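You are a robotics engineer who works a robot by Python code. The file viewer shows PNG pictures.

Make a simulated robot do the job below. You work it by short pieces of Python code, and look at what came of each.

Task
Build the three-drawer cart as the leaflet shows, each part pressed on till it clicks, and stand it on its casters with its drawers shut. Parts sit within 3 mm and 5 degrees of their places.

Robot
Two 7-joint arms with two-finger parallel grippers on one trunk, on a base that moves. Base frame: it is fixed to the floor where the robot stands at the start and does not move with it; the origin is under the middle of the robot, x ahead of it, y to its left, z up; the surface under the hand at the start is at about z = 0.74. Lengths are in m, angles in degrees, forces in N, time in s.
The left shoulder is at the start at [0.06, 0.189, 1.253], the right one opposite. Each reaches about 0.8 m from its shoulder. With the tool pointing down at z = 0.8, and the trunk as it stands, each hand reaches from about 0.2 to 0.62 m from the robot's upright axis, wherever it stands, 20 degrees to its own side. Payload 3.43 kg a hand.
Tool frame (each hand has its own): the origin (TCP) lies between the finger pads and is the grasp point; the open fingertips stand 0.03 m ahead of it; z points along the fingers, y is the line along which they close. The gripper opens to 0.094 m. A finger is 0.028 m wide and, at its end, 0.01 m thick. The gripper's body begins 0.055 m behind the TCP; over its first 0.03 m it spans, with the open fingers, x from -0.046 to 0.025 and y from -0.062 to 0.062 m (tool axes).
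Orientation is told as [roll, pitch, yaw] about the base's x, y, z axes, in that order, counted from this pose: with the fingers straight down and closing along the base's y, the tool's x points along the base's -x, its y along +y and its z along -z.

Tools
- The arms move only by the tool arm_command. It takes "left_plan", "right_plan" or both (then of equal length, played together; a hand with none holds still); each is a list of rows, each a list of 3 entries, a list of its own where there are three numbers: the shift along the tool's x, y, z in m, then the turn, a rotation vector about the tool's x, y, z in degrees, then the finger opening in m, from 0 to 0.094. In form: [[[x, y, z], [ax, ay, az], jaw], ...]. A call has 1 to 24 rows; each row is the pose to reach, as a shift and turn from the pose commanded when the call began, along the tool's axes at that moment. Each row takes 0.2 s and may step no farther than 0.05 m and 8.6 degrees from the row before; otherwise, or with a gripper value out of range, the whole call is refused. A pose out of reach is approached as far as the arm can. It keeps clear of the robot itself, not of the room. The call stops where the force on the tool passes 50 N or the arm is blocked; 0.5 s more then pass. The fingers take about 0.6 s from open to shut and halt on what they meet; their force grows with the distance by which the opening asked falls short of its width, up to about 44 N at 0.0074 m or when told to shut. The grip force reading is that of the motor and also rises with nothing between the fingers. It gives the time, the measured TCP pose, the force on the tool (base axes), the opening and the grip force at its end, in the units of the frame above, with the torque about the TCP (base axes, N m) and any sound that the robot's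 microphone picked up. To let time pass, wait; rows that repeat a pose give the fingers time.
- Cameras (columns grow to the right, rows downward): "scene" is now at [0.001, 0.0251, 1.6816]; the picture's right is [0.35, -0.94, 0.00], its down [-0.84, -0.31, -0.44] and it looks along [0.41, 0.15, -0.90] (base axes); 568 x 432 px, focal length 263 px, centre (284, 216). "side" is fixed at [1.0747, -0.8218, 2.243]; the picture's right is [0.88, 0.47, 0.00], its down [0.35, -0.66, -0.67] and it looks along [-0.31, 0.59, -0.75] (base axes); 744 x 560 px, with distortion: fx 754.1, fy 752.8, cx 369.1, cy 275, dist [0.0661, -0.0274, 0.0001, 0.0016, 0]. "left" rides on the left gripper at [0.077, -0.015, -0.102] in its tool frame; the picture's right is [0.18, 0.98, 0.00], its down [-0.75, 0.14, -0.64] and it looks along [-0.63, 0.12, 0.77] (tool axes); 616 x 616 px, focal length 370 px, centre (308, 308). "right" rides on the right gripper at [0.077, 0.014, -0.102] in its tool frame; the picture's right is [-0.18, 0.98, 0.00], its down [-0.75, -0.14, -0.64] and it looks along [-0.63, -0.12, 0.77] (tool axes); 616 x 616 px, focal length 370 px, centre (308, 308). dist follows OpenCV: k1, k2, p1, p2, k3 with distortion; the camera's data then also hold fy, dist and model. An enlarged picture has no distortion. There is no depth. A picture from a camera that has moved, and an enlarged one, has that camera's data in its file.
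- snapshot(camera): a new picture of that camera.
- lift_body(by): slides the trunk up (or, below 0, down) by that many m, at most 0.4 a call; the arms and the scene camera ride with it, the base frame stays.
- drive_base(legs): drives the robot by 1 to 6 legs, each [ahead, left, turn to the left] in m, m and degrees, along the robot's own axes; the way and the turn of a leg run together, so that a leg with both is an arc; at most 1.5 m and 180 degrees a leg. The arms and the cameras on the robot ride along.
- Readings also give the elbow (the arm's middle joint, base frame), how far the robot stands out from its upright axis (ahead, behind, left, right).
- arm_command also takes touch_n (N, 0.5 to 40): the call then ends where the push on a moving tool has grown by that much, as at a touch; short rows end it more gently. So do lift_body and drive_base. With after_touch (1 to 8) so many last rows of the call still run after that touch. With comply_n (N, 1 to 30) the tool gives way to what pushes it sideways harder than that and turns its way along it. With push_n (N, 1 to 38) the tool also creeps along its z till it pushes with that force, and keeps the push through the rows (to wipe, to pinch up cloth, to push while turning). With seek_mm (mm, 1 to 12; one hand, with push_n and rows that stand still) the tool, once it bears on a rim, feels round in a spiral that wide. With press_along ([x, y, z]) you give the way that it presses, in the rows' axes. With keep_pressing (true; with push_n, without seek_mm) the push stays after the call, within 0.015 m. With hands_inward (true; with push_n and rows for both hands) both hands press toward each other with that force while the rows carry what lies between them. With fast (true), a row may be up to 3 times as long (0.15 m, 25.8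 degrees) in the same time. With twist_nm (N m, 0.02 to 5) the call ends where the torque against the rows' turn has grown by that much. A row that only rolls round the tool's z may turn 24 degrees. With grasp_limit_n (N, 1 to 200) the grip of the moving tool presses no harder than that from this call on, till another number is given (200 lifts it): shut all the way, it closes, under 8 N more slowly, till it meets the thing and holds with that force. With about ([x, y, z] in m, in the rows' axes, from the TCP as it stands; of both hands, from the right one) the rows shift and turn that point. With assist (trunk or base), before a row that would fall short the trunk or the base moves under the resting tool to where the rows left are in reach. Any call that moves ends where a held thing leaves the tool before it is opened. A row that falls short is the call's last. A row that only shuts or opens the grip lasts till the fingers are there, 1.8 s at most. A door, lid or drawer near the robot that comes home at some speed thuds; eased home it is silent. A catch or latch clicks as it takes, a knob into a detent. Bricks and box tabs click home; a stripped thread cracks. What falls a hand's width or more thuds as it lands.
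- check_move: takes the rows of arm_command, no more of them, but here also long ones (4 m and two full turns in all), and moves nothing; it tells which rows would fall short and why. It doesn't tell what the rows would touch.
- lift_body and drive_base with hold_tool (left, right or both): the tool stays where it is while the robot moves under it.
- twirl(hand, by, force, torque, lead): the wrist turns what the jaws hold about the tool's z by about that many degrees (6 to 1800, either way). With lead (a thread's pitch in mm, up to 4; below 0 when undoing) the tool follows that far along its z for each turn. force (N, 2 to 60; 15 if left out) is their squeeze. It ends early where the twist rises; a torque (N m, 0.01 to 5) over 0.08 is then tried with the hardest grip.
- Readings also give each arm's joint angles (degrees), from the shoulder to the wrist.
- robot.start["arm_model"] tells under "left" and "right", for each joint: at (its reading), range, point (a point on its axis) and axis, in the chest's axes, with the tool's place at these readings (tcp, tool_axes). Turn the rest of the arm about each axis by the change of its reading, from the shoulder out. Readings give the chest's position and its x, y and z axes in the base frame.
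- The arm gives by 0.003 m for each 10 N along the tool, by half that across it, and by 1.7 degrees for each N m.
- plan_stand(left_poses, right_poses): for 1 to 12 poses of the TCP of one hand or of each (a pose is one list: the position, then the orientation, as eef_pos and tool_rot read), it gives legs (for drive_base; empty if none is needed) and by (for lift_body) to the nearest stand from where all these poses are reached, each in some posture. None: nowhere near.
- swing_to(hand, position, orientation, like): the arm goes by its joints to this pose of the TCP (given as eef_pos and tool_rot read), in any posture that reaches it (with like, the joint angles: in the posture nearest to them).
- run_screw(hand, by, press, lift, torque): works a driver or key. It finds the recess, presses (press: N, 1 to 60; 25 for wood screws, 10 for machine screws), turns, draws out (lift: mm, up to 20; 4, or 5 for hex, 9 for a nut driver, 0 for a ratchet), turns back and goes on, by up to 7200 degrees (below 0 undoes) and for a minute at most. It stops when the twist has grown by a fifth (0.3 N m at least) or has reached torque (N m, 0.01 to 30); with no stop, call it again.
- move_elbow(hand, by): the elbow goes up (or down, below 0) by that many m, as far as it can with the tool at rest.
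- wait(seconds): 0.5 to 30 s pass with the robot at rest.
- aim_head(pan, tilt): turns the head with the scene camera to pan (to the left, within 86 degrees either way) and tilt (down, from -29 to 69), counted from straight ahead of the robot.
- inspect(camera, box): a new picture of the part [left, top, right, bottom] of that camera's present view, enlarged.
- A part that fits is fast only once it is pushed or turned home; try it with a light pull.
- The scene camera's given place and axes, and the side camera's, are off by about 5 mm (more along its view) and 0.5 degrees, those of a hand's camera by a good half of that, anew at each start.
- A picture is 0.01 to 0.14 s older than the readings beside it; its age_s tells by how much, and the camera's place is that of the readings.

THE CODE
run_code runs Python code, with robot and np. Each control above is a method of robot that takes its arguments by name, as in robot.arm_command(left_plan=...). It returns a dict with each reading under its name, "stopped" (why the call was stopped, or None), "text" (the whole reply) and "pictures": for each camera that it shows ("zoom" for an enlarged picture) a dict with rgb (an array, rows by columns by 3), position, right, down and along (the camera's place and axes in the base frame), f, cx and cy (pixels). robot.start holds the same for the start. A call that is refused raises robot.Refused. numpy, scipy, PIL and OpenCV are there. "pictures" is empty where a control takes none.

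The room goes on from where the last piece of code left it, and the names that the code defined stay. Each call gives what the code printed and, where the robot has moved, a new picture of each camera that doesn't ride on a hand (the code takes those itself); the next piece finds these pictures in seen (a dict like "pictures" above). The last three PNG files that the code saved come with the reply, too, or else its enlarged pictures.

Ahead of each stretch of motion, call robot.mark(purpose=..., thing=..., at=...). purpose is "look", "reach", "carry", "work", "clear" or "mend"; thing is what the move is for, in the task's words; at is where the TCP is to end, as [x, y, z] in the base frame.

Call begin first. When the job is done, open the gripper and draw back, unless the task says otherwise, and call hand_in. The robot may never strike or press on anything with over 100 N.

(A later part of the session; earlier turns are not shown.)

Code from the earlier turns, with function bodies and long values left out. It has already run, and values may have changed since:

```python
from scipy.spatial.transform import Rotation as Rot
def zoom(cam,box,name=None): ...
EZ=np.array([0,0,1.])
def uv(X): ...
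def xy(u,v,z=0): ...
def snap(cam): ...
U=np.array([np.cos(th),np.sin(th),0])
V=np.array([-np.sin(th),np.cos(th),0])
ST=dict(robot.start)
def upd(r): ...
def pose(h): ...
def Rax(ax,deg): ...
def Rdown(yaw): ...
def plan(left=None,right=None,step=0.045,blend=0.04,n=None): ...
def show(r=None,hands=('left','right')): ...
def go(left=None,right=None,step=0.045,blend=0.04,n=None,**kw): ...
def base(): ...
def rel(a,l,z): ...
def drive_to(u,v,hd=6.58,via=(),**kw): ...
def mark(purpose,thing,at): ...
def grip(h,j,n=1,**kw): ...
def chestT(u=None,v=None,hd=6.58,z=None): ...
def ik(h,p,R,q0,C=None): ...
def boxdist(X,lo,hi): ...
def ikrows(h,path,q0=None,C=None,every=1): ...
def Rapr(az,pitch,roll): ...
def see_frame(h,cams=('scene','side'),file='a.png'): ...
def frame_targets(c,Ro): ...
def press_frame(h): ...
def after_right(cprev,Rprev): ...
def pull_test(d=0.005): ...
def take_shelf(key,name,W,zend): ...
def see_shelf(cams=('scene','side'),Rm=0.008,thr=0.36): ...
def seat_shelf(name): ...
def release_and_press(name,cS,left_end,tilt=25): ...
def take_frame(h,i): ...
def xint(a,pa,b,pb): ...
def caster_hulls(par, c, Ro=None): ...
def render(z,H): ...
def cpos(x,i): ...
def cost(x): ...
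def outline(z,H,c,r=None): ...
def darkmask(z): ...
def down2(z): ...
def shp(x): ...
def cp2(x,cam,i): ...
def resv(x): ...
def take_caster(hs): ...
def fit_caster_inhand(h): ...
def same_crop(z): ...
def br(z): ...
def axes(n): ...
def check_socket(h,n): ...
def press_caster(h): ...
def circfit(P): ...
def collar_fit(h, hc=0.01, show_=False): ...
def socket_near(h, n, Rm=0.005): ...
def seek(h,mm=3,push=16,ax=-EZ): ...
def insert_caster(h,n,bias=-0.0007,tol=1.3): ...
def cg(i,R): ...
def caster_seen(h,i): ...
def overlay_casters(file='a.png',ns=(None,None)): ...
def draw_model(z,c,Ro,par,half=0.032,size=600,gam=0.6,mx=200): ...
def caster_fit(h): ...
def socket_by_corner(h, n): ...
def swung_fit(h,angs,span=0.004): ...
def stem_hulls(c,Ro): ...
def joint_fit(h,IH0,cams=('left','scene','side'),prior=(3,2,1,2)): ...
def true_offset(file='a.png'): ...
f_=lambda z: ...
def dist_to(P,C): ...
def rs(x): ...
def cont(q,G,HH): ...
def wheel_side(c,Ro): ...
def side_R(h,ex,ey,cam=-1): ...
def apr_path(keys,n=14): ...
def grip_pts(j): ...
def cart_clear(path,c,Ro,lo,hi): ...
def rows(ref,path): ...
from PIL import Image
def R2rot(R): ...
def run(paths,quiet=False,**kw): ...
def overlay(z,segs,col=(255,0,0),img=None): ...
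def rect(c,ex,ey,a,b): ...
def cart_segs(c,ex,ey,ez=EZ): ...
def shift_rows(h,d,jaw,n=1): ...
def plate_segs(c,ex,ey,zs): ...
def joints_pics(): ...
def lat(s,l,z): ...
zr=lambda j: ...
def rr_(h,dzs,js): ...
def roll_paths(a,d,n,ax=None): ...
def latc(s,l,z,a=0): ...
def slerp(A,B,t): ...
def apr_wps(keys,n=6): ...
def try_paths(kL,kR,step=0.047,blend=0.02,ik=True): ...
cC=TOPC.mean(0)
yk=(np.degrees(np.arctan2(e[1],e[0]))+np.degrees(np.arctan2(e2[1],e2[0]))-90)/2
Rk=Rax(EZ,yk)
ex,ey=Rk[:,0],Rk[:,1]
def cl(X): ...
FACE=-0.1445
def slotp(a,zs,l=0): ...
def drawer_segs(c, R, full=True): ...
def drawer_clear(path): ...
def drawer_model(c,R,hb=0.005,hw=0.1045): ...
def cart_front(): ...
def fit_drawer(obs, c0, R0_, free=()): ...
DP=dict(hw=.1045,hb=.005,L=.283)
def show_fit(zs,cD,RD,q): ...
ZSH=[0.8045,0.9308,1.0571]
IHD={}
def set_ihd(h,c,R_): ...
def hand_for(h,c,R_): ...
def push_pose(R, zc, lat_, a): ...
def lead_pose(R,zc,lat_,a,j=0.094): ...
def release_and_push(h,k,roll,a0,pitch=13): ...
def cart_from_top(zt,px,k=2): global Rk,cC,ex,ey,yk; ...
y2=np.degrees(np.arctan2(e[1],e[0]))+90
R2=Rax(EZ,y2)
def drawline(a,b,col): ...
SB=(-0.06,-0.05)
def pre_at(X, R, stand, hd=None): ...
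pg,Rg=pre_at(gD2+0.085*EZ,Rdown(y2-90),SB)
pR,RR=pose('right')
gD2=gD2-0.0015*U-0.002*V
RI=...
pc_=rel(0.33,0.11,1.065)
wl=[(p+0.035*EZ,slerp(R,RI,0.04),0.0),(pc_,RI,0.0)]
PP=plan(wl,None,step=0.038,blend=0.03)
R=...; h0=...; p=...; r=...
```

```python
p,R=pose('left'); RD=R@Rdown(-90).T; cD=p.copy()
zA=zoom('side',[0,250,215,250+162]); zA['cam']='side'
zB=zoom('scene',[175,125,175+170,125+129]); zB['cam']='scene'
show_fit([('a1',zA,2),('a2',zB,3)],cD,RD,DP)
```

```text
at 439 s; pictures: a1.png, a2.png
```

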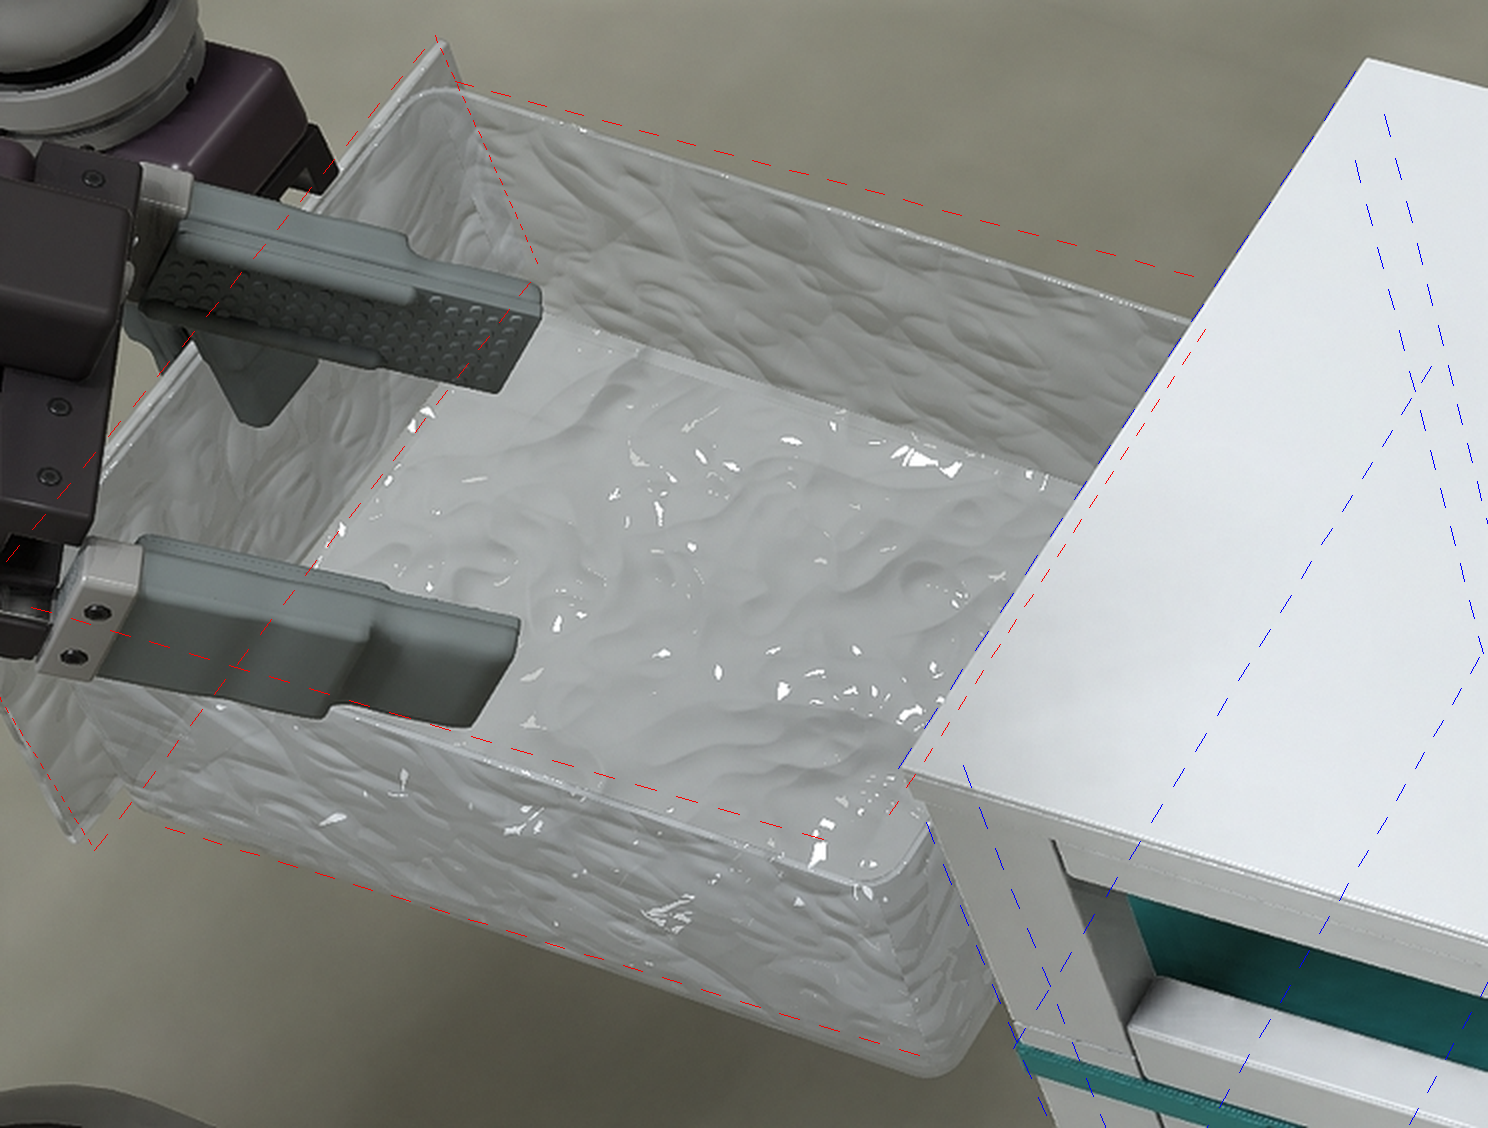

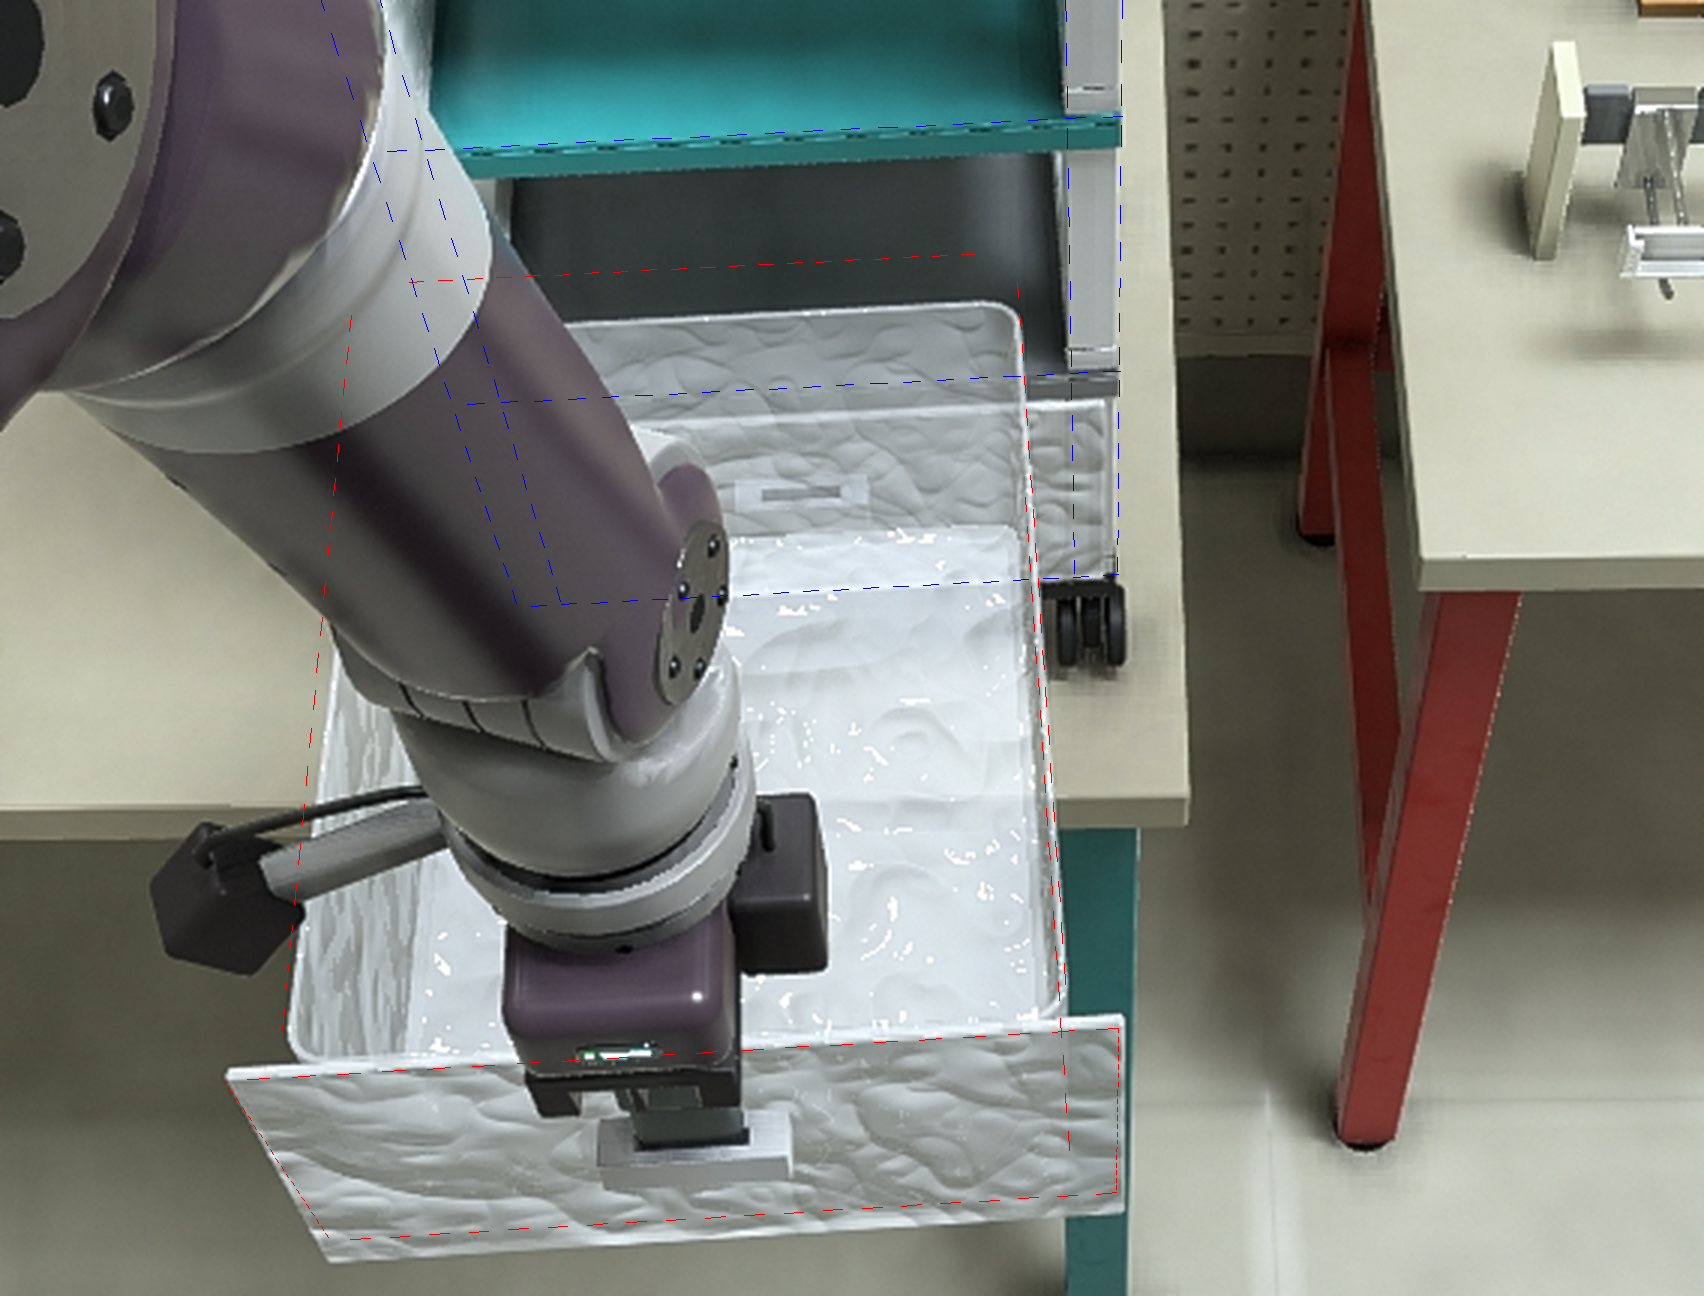

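```python
sx,sy=3,-2
obs=[(zA,2,n,px) for n,px in(('TL',(440,38)),('BR',(73,843)),('wL',(600,130)),('wL',(900,224)),('wL',(1180,316)),('wR',(450,749)),('wR',(830,877)))]+[(zB,3,n,(x+sx,y+sy)) for n,(x,y) in
 (('TL',(226,1079)),('TR',(1124,1024)),('BL',(329,1262)),('BR',(1123,1210)),('wR',(1066,980)),('wR',(1044,650)),('wR',(1021,330)),('wL',(287,1025)),('wL',(320,770)),('rear',(900,303)),('rear',(600,320)))]
cD,RD,q_=fit_drawer(obs,cD,RD); set_ihd('left',cD,RD)
zT=ZSH[1]+0.11+0.0022
tL=hand_for('left',slotp(-DP['L']-0.008,zT),Rk)
pS=slotp(0.05,1.2107,-0.075); RS=Rapr(yk+30,55,0)
PP=plan([(tL[0]-0.015*ex,tL[1],0.0),(tL[0],tL[1],0.0)],[(pS+0.04*EZ,RS,0.08),(pS+0.008*EZ,RS,0.08)],step=0.035,blend=0.01)
for h in PP: ikrows(h,PP[h],every=3)
r=robot.check_move(**{h+'_plan':rows(pose(h),PP[h]) for h in PP}); print(len(PP['left']),r['text'])
C=chestT(); print(ik('left',hand_for('left',slotp(-0.085,zT),Rk)[0],tL[1],ST['left_joint angles'],C))
```

```text
res [-0.7  0.3 -0.7  0.7 -0.5 -0.6  0.6 -0.5 -0.5 -0.1 -0.5 -1.3 -0.5  0.5  0.3 -1.   0.8  0.1  0.5  0.4  0.6  1.  -0.4 -0.6]
front [-0.4843  0.017   1.0657] roll,pitch(+=rear down),yaw [-0.2   4.15  0.1 ] {'hw': 0.1047, 'hb': 0.002, 'L': 0.2764}
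rear bottom [-0.2166  0.017   0.936 ]
0 [-16.  11.  31. 121.  -0.  17. -70.] 0.0
3 [-17.  14.  31. 117.  -4.  15. -66.] 0.0
6 [-17.  18.  31. 112.  -7.  15. -63.] 0.0
8 [-16.  19.  30. 111.  -6.  16. -64.] 0.0
0 [ -2.  23.  15.  64.  45.  37. -58.] 0.0
3 [ -9.  33.  15.  58.  45.  28. -56.] 0.0
6 [-15.  48.  11.  49.  41.  23. -49.] 0.0
8 [-15.  49.  15.  47.  46.  21. -55.] 0.0
9 every row is in reach
(array([ -8.5647,  48.8981,  20.1659,  60.3328,  -1.4827,  46.3206, -76.8257]), 0.0012678343671375237)
at 439 s; pictures: scene, side
```

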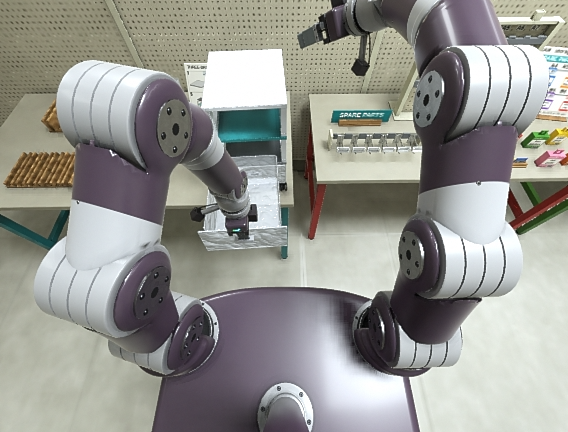

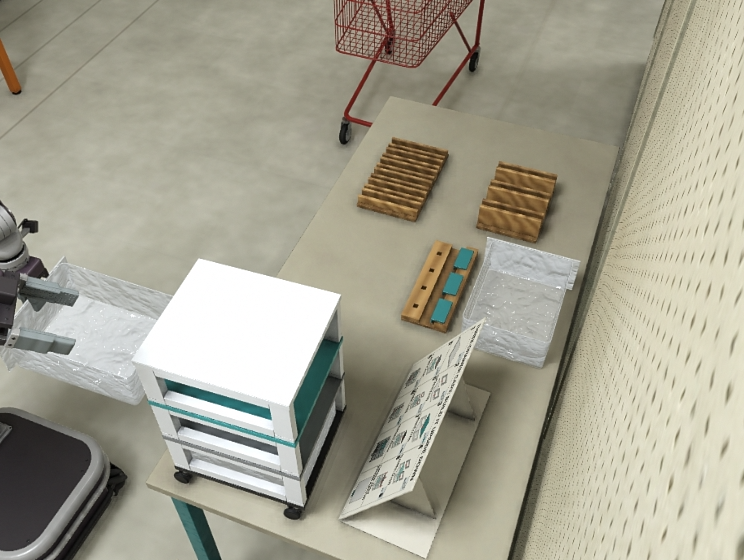

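```python
pS=slotp(0.085,1.2107,-0.085); RS=Rapr(yk+40,55,0)
PP=plan([(tL[0]-0.015*ex,tL[1],0.0),(tL[0],tL[1],0.0)],[(pS+0.04*EZ,RS,0.08),(pS+0.006*EZ,RS,0.08)],step=0.035,blend=0.01)
ikrows('right',PP['right'],every=3)
r=robot.check_move(**{h+'_plan':rows(pose(h),PP[h]) for h in PP}); print(len(PP['left']),r['text'])
if r['text'].startswith('every row'):
    mark('carry','drawer',tL[0]); r=run(PP)
    if not r.get('bad'):
        dz=pose('right')[0][2]-1.2107+0.004
        r=upd(robot.arm_command(right_plan=shift_rows('right',-dz*EZ,0.08,4),touch_n=14)); show(r)
        p,R=pose('left'); cD=p+R@IHD['left'][0]; RD=R@IHD['left'][1]; print(cl(cD),np.round(np.degrees(Rot.from_matrix(Rk.T@RD).as_rotvec()),2))
        zA=zoom('side',[0,270,200,270+150]); zA['cam']='side'
        zB=zoom('scene',[180,118,180+160,118+121]); zB['cam']='scene'
        show_fit([('a1',zA,2),('a2',zB,3)],cD,RD,DP)
```

```text
0 [ -2.  24.  14.  63.  45.  37. -58.] 0.0
3 [ -7.  41.  11.  50.  46.  37. -59.] 0.0
6 [-11.  80. -12.  20.  36.  48. -46.] 0.8
8 [-11.  75.  -6.  26.  41.  42. -53.] 0.0
9 every row is in reach
L uv [ 0.0272 -0.2815  1.0437] rot [  4.7   0.4 -80.3] F [-0.4, 0.5, -2.5] T [-0.06, 0.29, 0.0] w 0.0105 g 44.2 q [-17.  19.  30. 111.  -7.  16. -63.]
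R uv [ 0.4015 -0.3458  1.2181] rot [ -0.1 -55.1  49.8] F [0.6, -0.3, 1.1] T [0.0, -0.02, -0.03] w 0.0804 g 0.0 q [-11.  70.   2.  26.  43.  40. -55.]
  t 442.2 stopped: None | left joints allow a turn about the tool's z of: [110.0, -230.0] | right joints allow a turn about the tool's z of: [230.0, -130.0] | stops so far: 1, the hardest at 54 N
L uv [ 0.0267 -0.2816  1.0439] rot [  4.7   0.4 -80.3] F [0.5, 0.7, -3.1] T [-0.05, 0.25, -0.03] w 0.0105 g 43.8 q [-17.  19.  30. 111.  -7.  16. -63.]
R uv [ 0.4014 -0.3465  1.2113] rot [  0.  -55.6  49.6] F [0.1, -0.3, 7.0] T [0.15, 0.0, -0.01] w 0.0804 g 0.0 q [-11.  70.   2.  26.  44.  40. -57.]
  t 443.3 stopped: None | right joints allow a turn about the tool's z of: [230.0, -130.0] | stops so far: 1, the hardest at 54 N
[-0.4298  0.0006  1.0445] [ 0.1  -0.35  0.08]
at 443 s; pictures: scene, side, a1.png, a2.png
```

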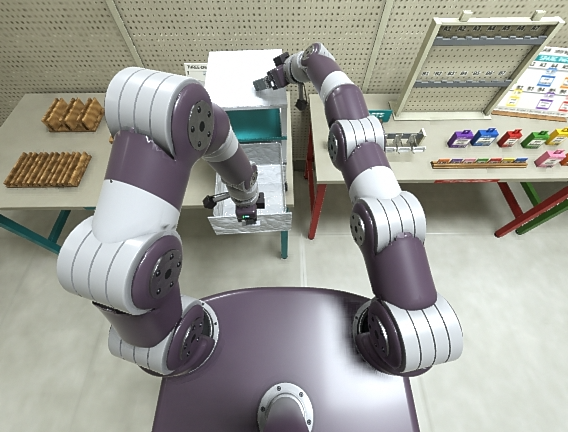

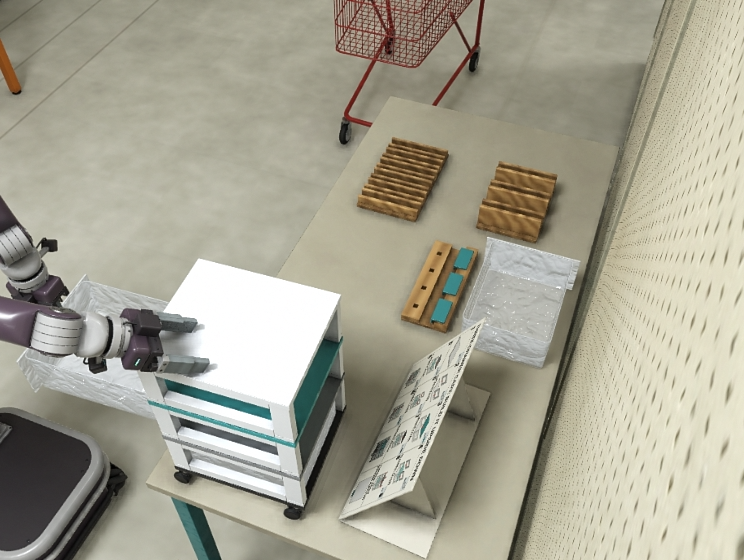

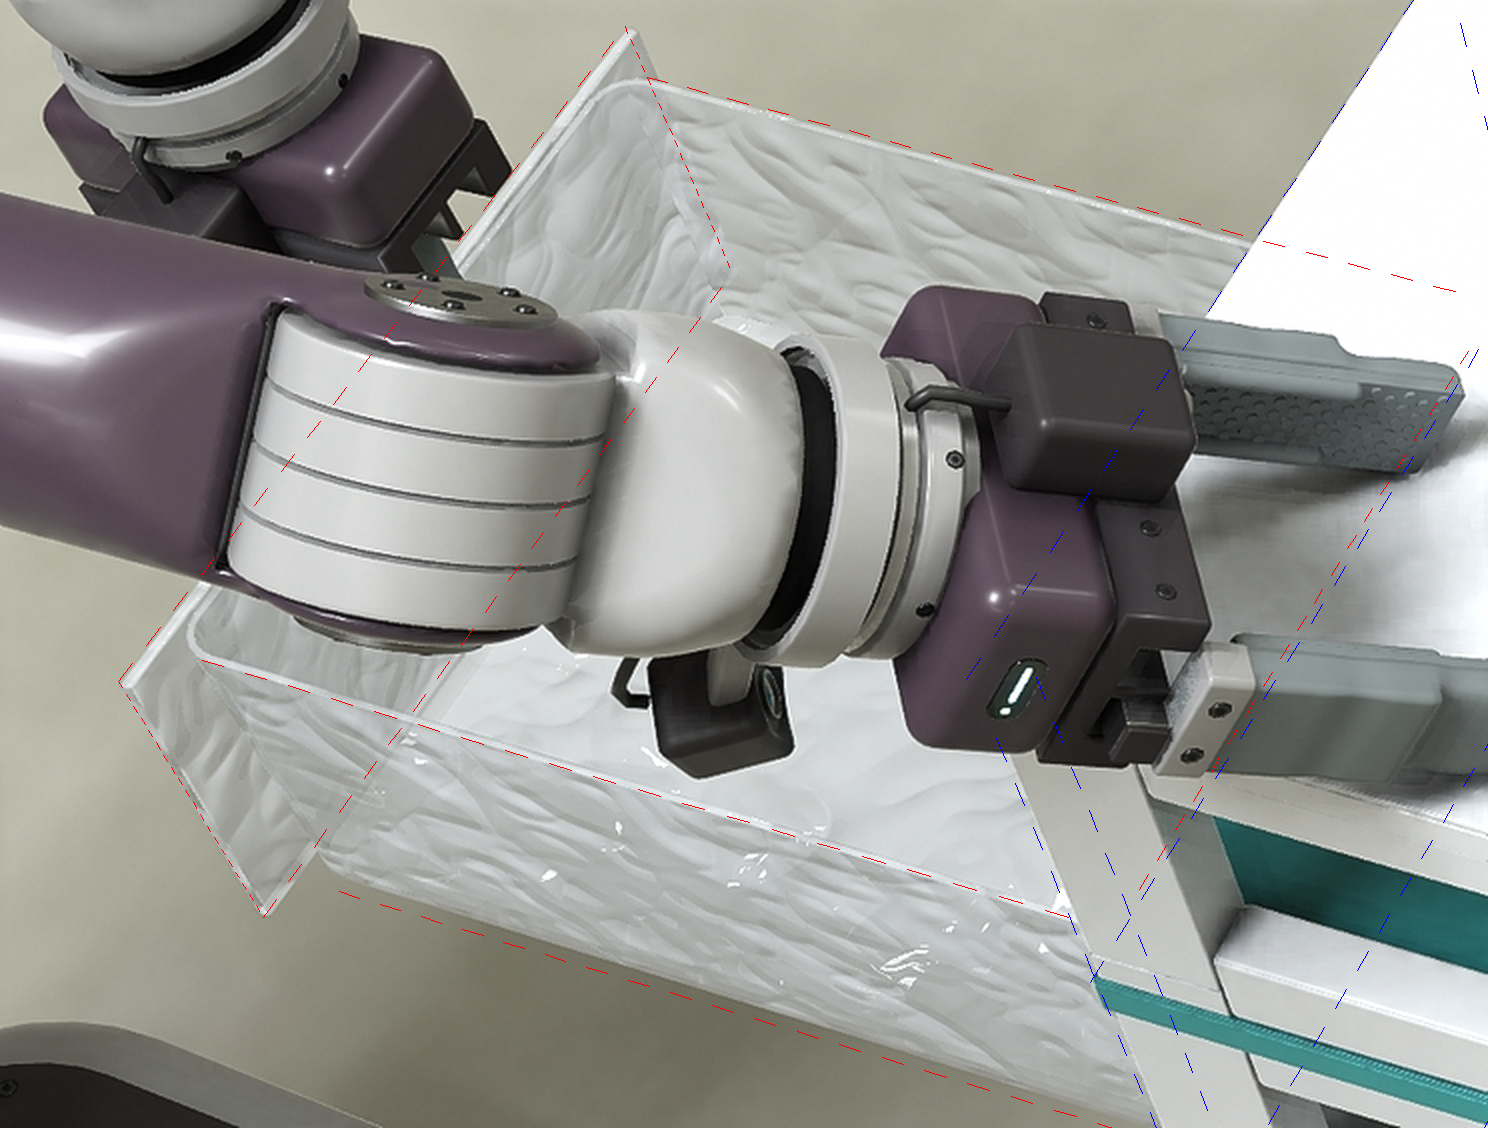

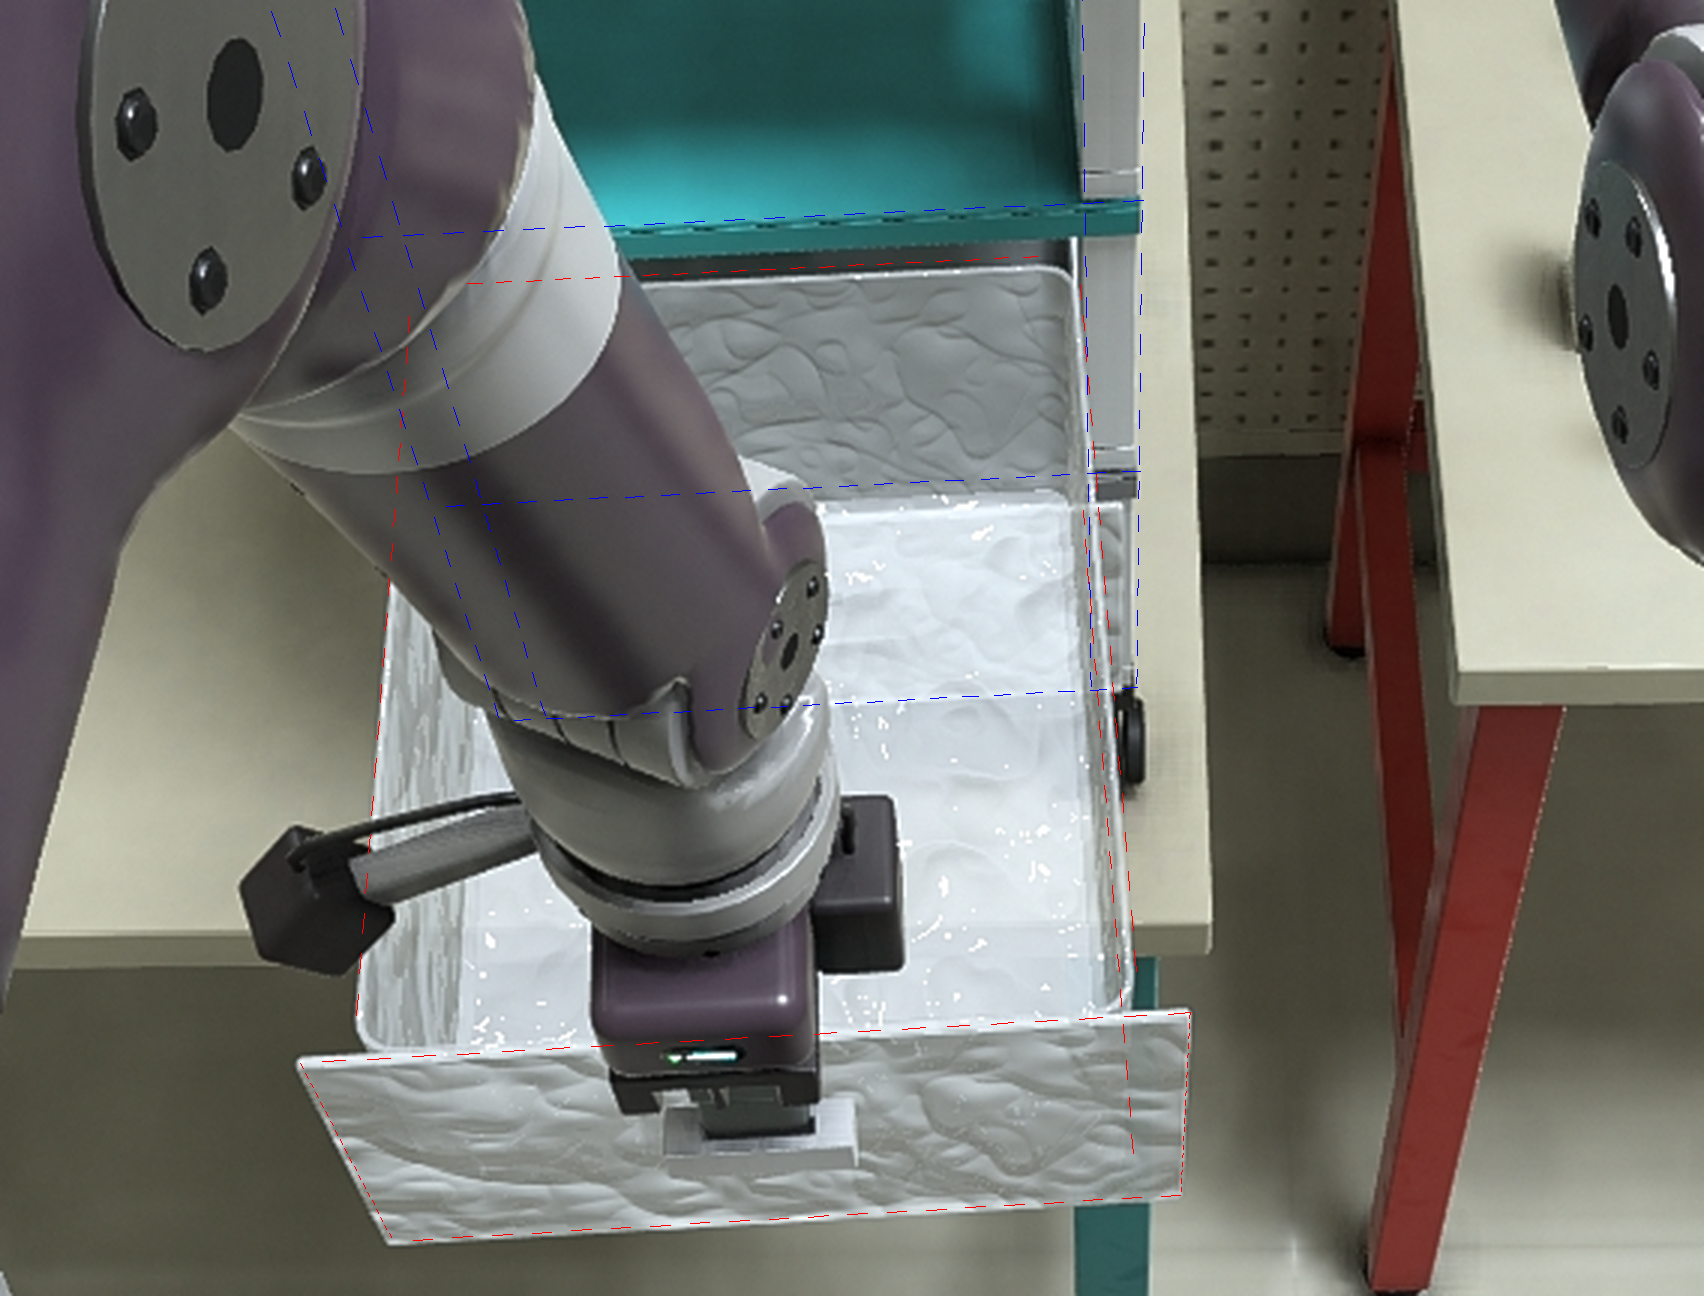

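```python
sx,sy=3,-2
obs=[(zA,2,n,px) for n,px in(('TL',(630,28)),('TR',(122,684)),('BR',(263,916)),('wL',(750,111)),('wL',(1000,177)),('wL',(1240,241)),('wR',(210,664)),('wR',(600,782)),('wR',(1060,917)))]+[(zB,3,n,(x+sx,y+sy)) for n,(x,y) in
 (('TL',(296,1062)),('TR',(1191,1013)),('BL',(388,1245)),('BR',(1181,1196)),('wR',(1132,970)),('wR',(1102,580)),('wR',(1078,300)),('wL',(356,1010)),('wL',(388,600)),('rear',(700,280)),('rear',(1000,266)))]
cD,RD,q_=fit_drawer(obs,cD,RD); set_ihd('left',cD,RD)
a0=cl(cD)[0]-FACE
if abs(cl(cD)[2]-zT)<0.004 and abs(cl(cD)[1])<0.003:
    mark('work','drawer',hand_for('left',slotp(-0.085,zT),Rk)[0])
    path=[hand_for('left',slotp(a,zT),Rk)+(0.0,) for a in(-0.2825,-0.279,-0.272,-0.262,-0.25,-0.24)]
    r=run({'left':path},touch_n=3,quiet=True); show(r)
    p,R=pose('left'); cD=p+R@IHD['left'][0]; RD=R@IHD['left'][1]; print(cl(cD),np.round(np.degrees(Rot.from_matrix(Rk.T@RD).as_rotvec()),2))
    zB=zoom('scene',[180,100,180+160,100+121]); zB['cam']='scene'
    zE=zoom('side',[110,370,110+120,370+90]); zE['cam']='side'
    show_fit([('a1',zE,1),('a2',zB,2)],cD,RD,DP)
```

```text
res [-0.3  0.3  0.1 -0.2 -0.1  0.6  1.2  0.5  0.1  0.1  0.1 -1.1  0.7  0.2 -1.1 -0.4  1.1 -0.1 -0.7  0.5 -0.4  0.2 -0.1  0.3  0.1  0.1 -0.2]
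front [-0.4287  0.0005  1.0441] roll,pitch(+=rear down),yaw [-0.01  0.27  0.08] {'hw': 0.1047, 'hb': 0.002, 'L': 0.2764}
rear bottom [-0.1528  0.0009  0.9328]
L uv [ 0.0436 -0.281   1.0404] rot [  4.7   0.4 -80.3] F [-0.3, -0.1, -2.3] T [-0.02, 0.3, 0.0] w 0.0105 g 43.8 q [-16.  21.  30. 108.  -6.  17. -65.]
  t 445.0 stopped: stopped in row 4 (left hand): the force on the tool changed by as much as was asked; the commanded pose now lies on the row's line, as far along as the tool got | left joints allow a turn about the tool's z of: [100.0, -230.0] | stops so far: 1, the hardest at 54 N | stopped in row 4 (left hand): the force on the tool changed by as much as was asked; the commanded pose now lies on the row's line, as far along as the tool got
L uv [ 0.0436 -0.281   1.0404] rot [  4.7   0.4 -80.3] F [-0.3, -0.1, -2.3] T [-0.02, 0.3, 0.0] w 0.0105 g 43.8 q [-16.  21.  30. 108.  -6.  17. -65.]
R uv [ 0.4017 -0.3455  1.2104] rot [  0.  -55.6  49.6] F [0.6, 0.4, 0.1] T [-0.01, -0.04, 0.02] w 0.0804 g 0.0 q [-11.  70.   2.  26.  44.  40. -57.]
  t 445.0 stopped: stopped in row 4 (left hand): the force on the tool changed by as much as was asked; the commanded pose now lies on the row's line, as far along as the tool got | left joints allow a turn about the tool's z of: [100.0, -230.0] | stops so far: 1, the hardest at 54 N | stopped in row 4 (left hand): the force on the tool changed by as much as was asked; the commanded pose now lies on the row's line, as far along as the tool got
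[-0.4118  0.0002  1.0406] [-0.01  0.27  0.08]
at 445 s; pictures: scene, side, a1.png, a2.png
```

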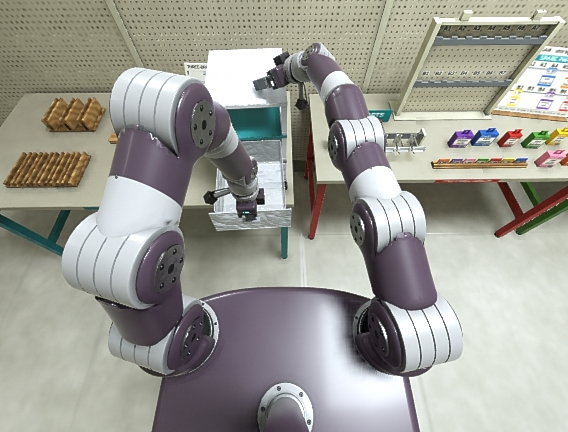

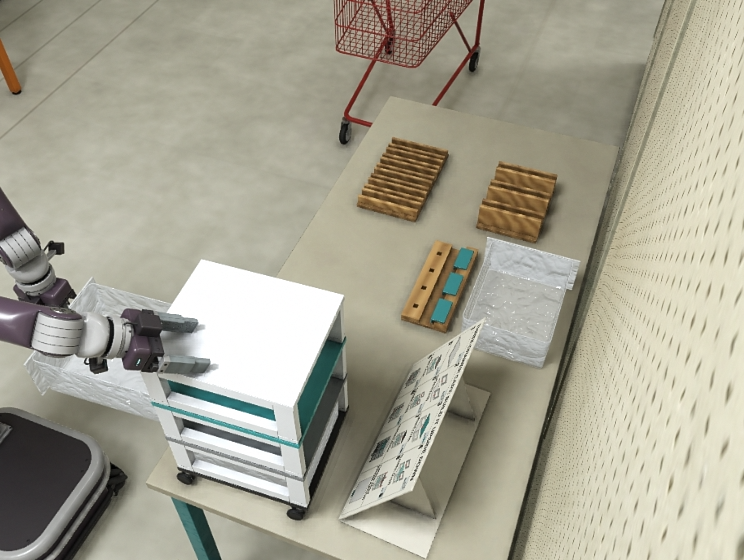

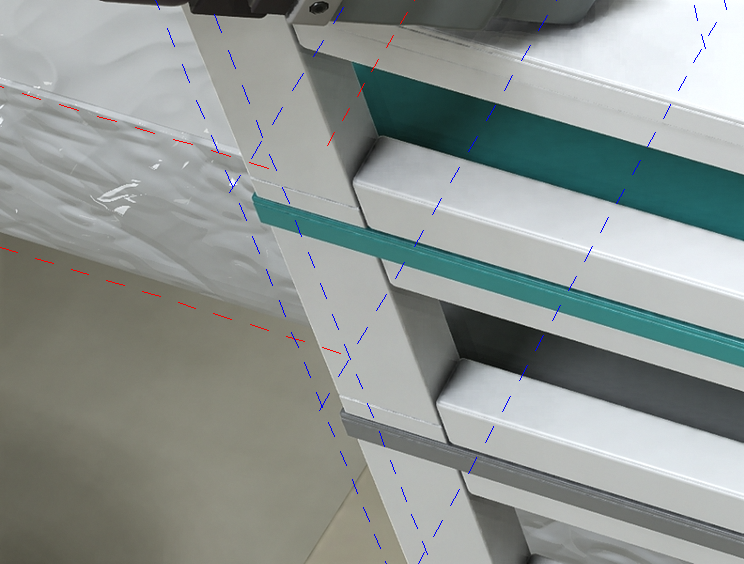

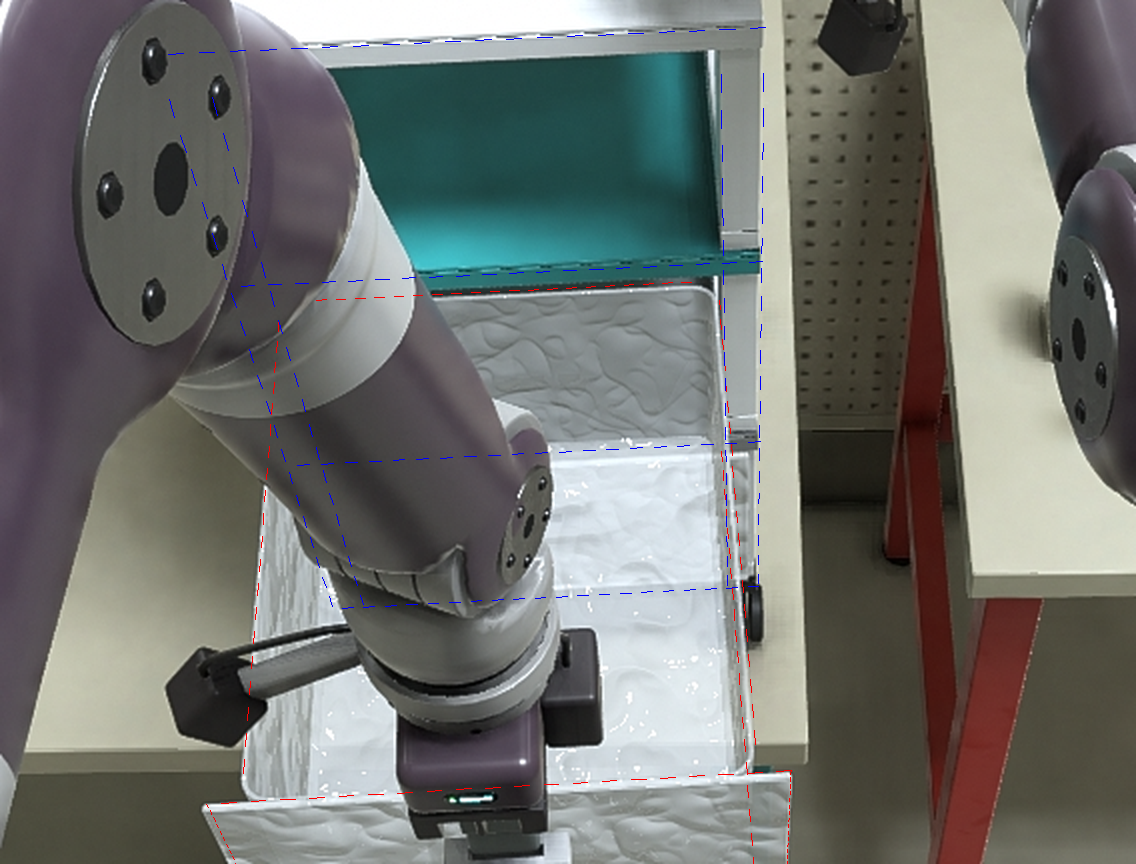

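```python
zt=zoom('side',[110,245,110+250,245+188]); zt['cam']='side'
a=Image.fromarray(zt['rgb']); a.resize((a.width*2,a.height*2),Image.LANCZOS).save('a3.png')
zA=zoom('side',[0,270,200,270+150]); zA['cam']='side'
zF=zoom('scene',[258,130,258+42,130+42]); zF['cam']='scene'
show_fit([('a1',zA,2)],cD,RD,DP)
a=br(zF); a.resize((a.width*3,a.height*3),Image.LANCZOS).save('a2.png')
```

```text
at 445 s; pictures: a3.png, a1.png, a2.png
```

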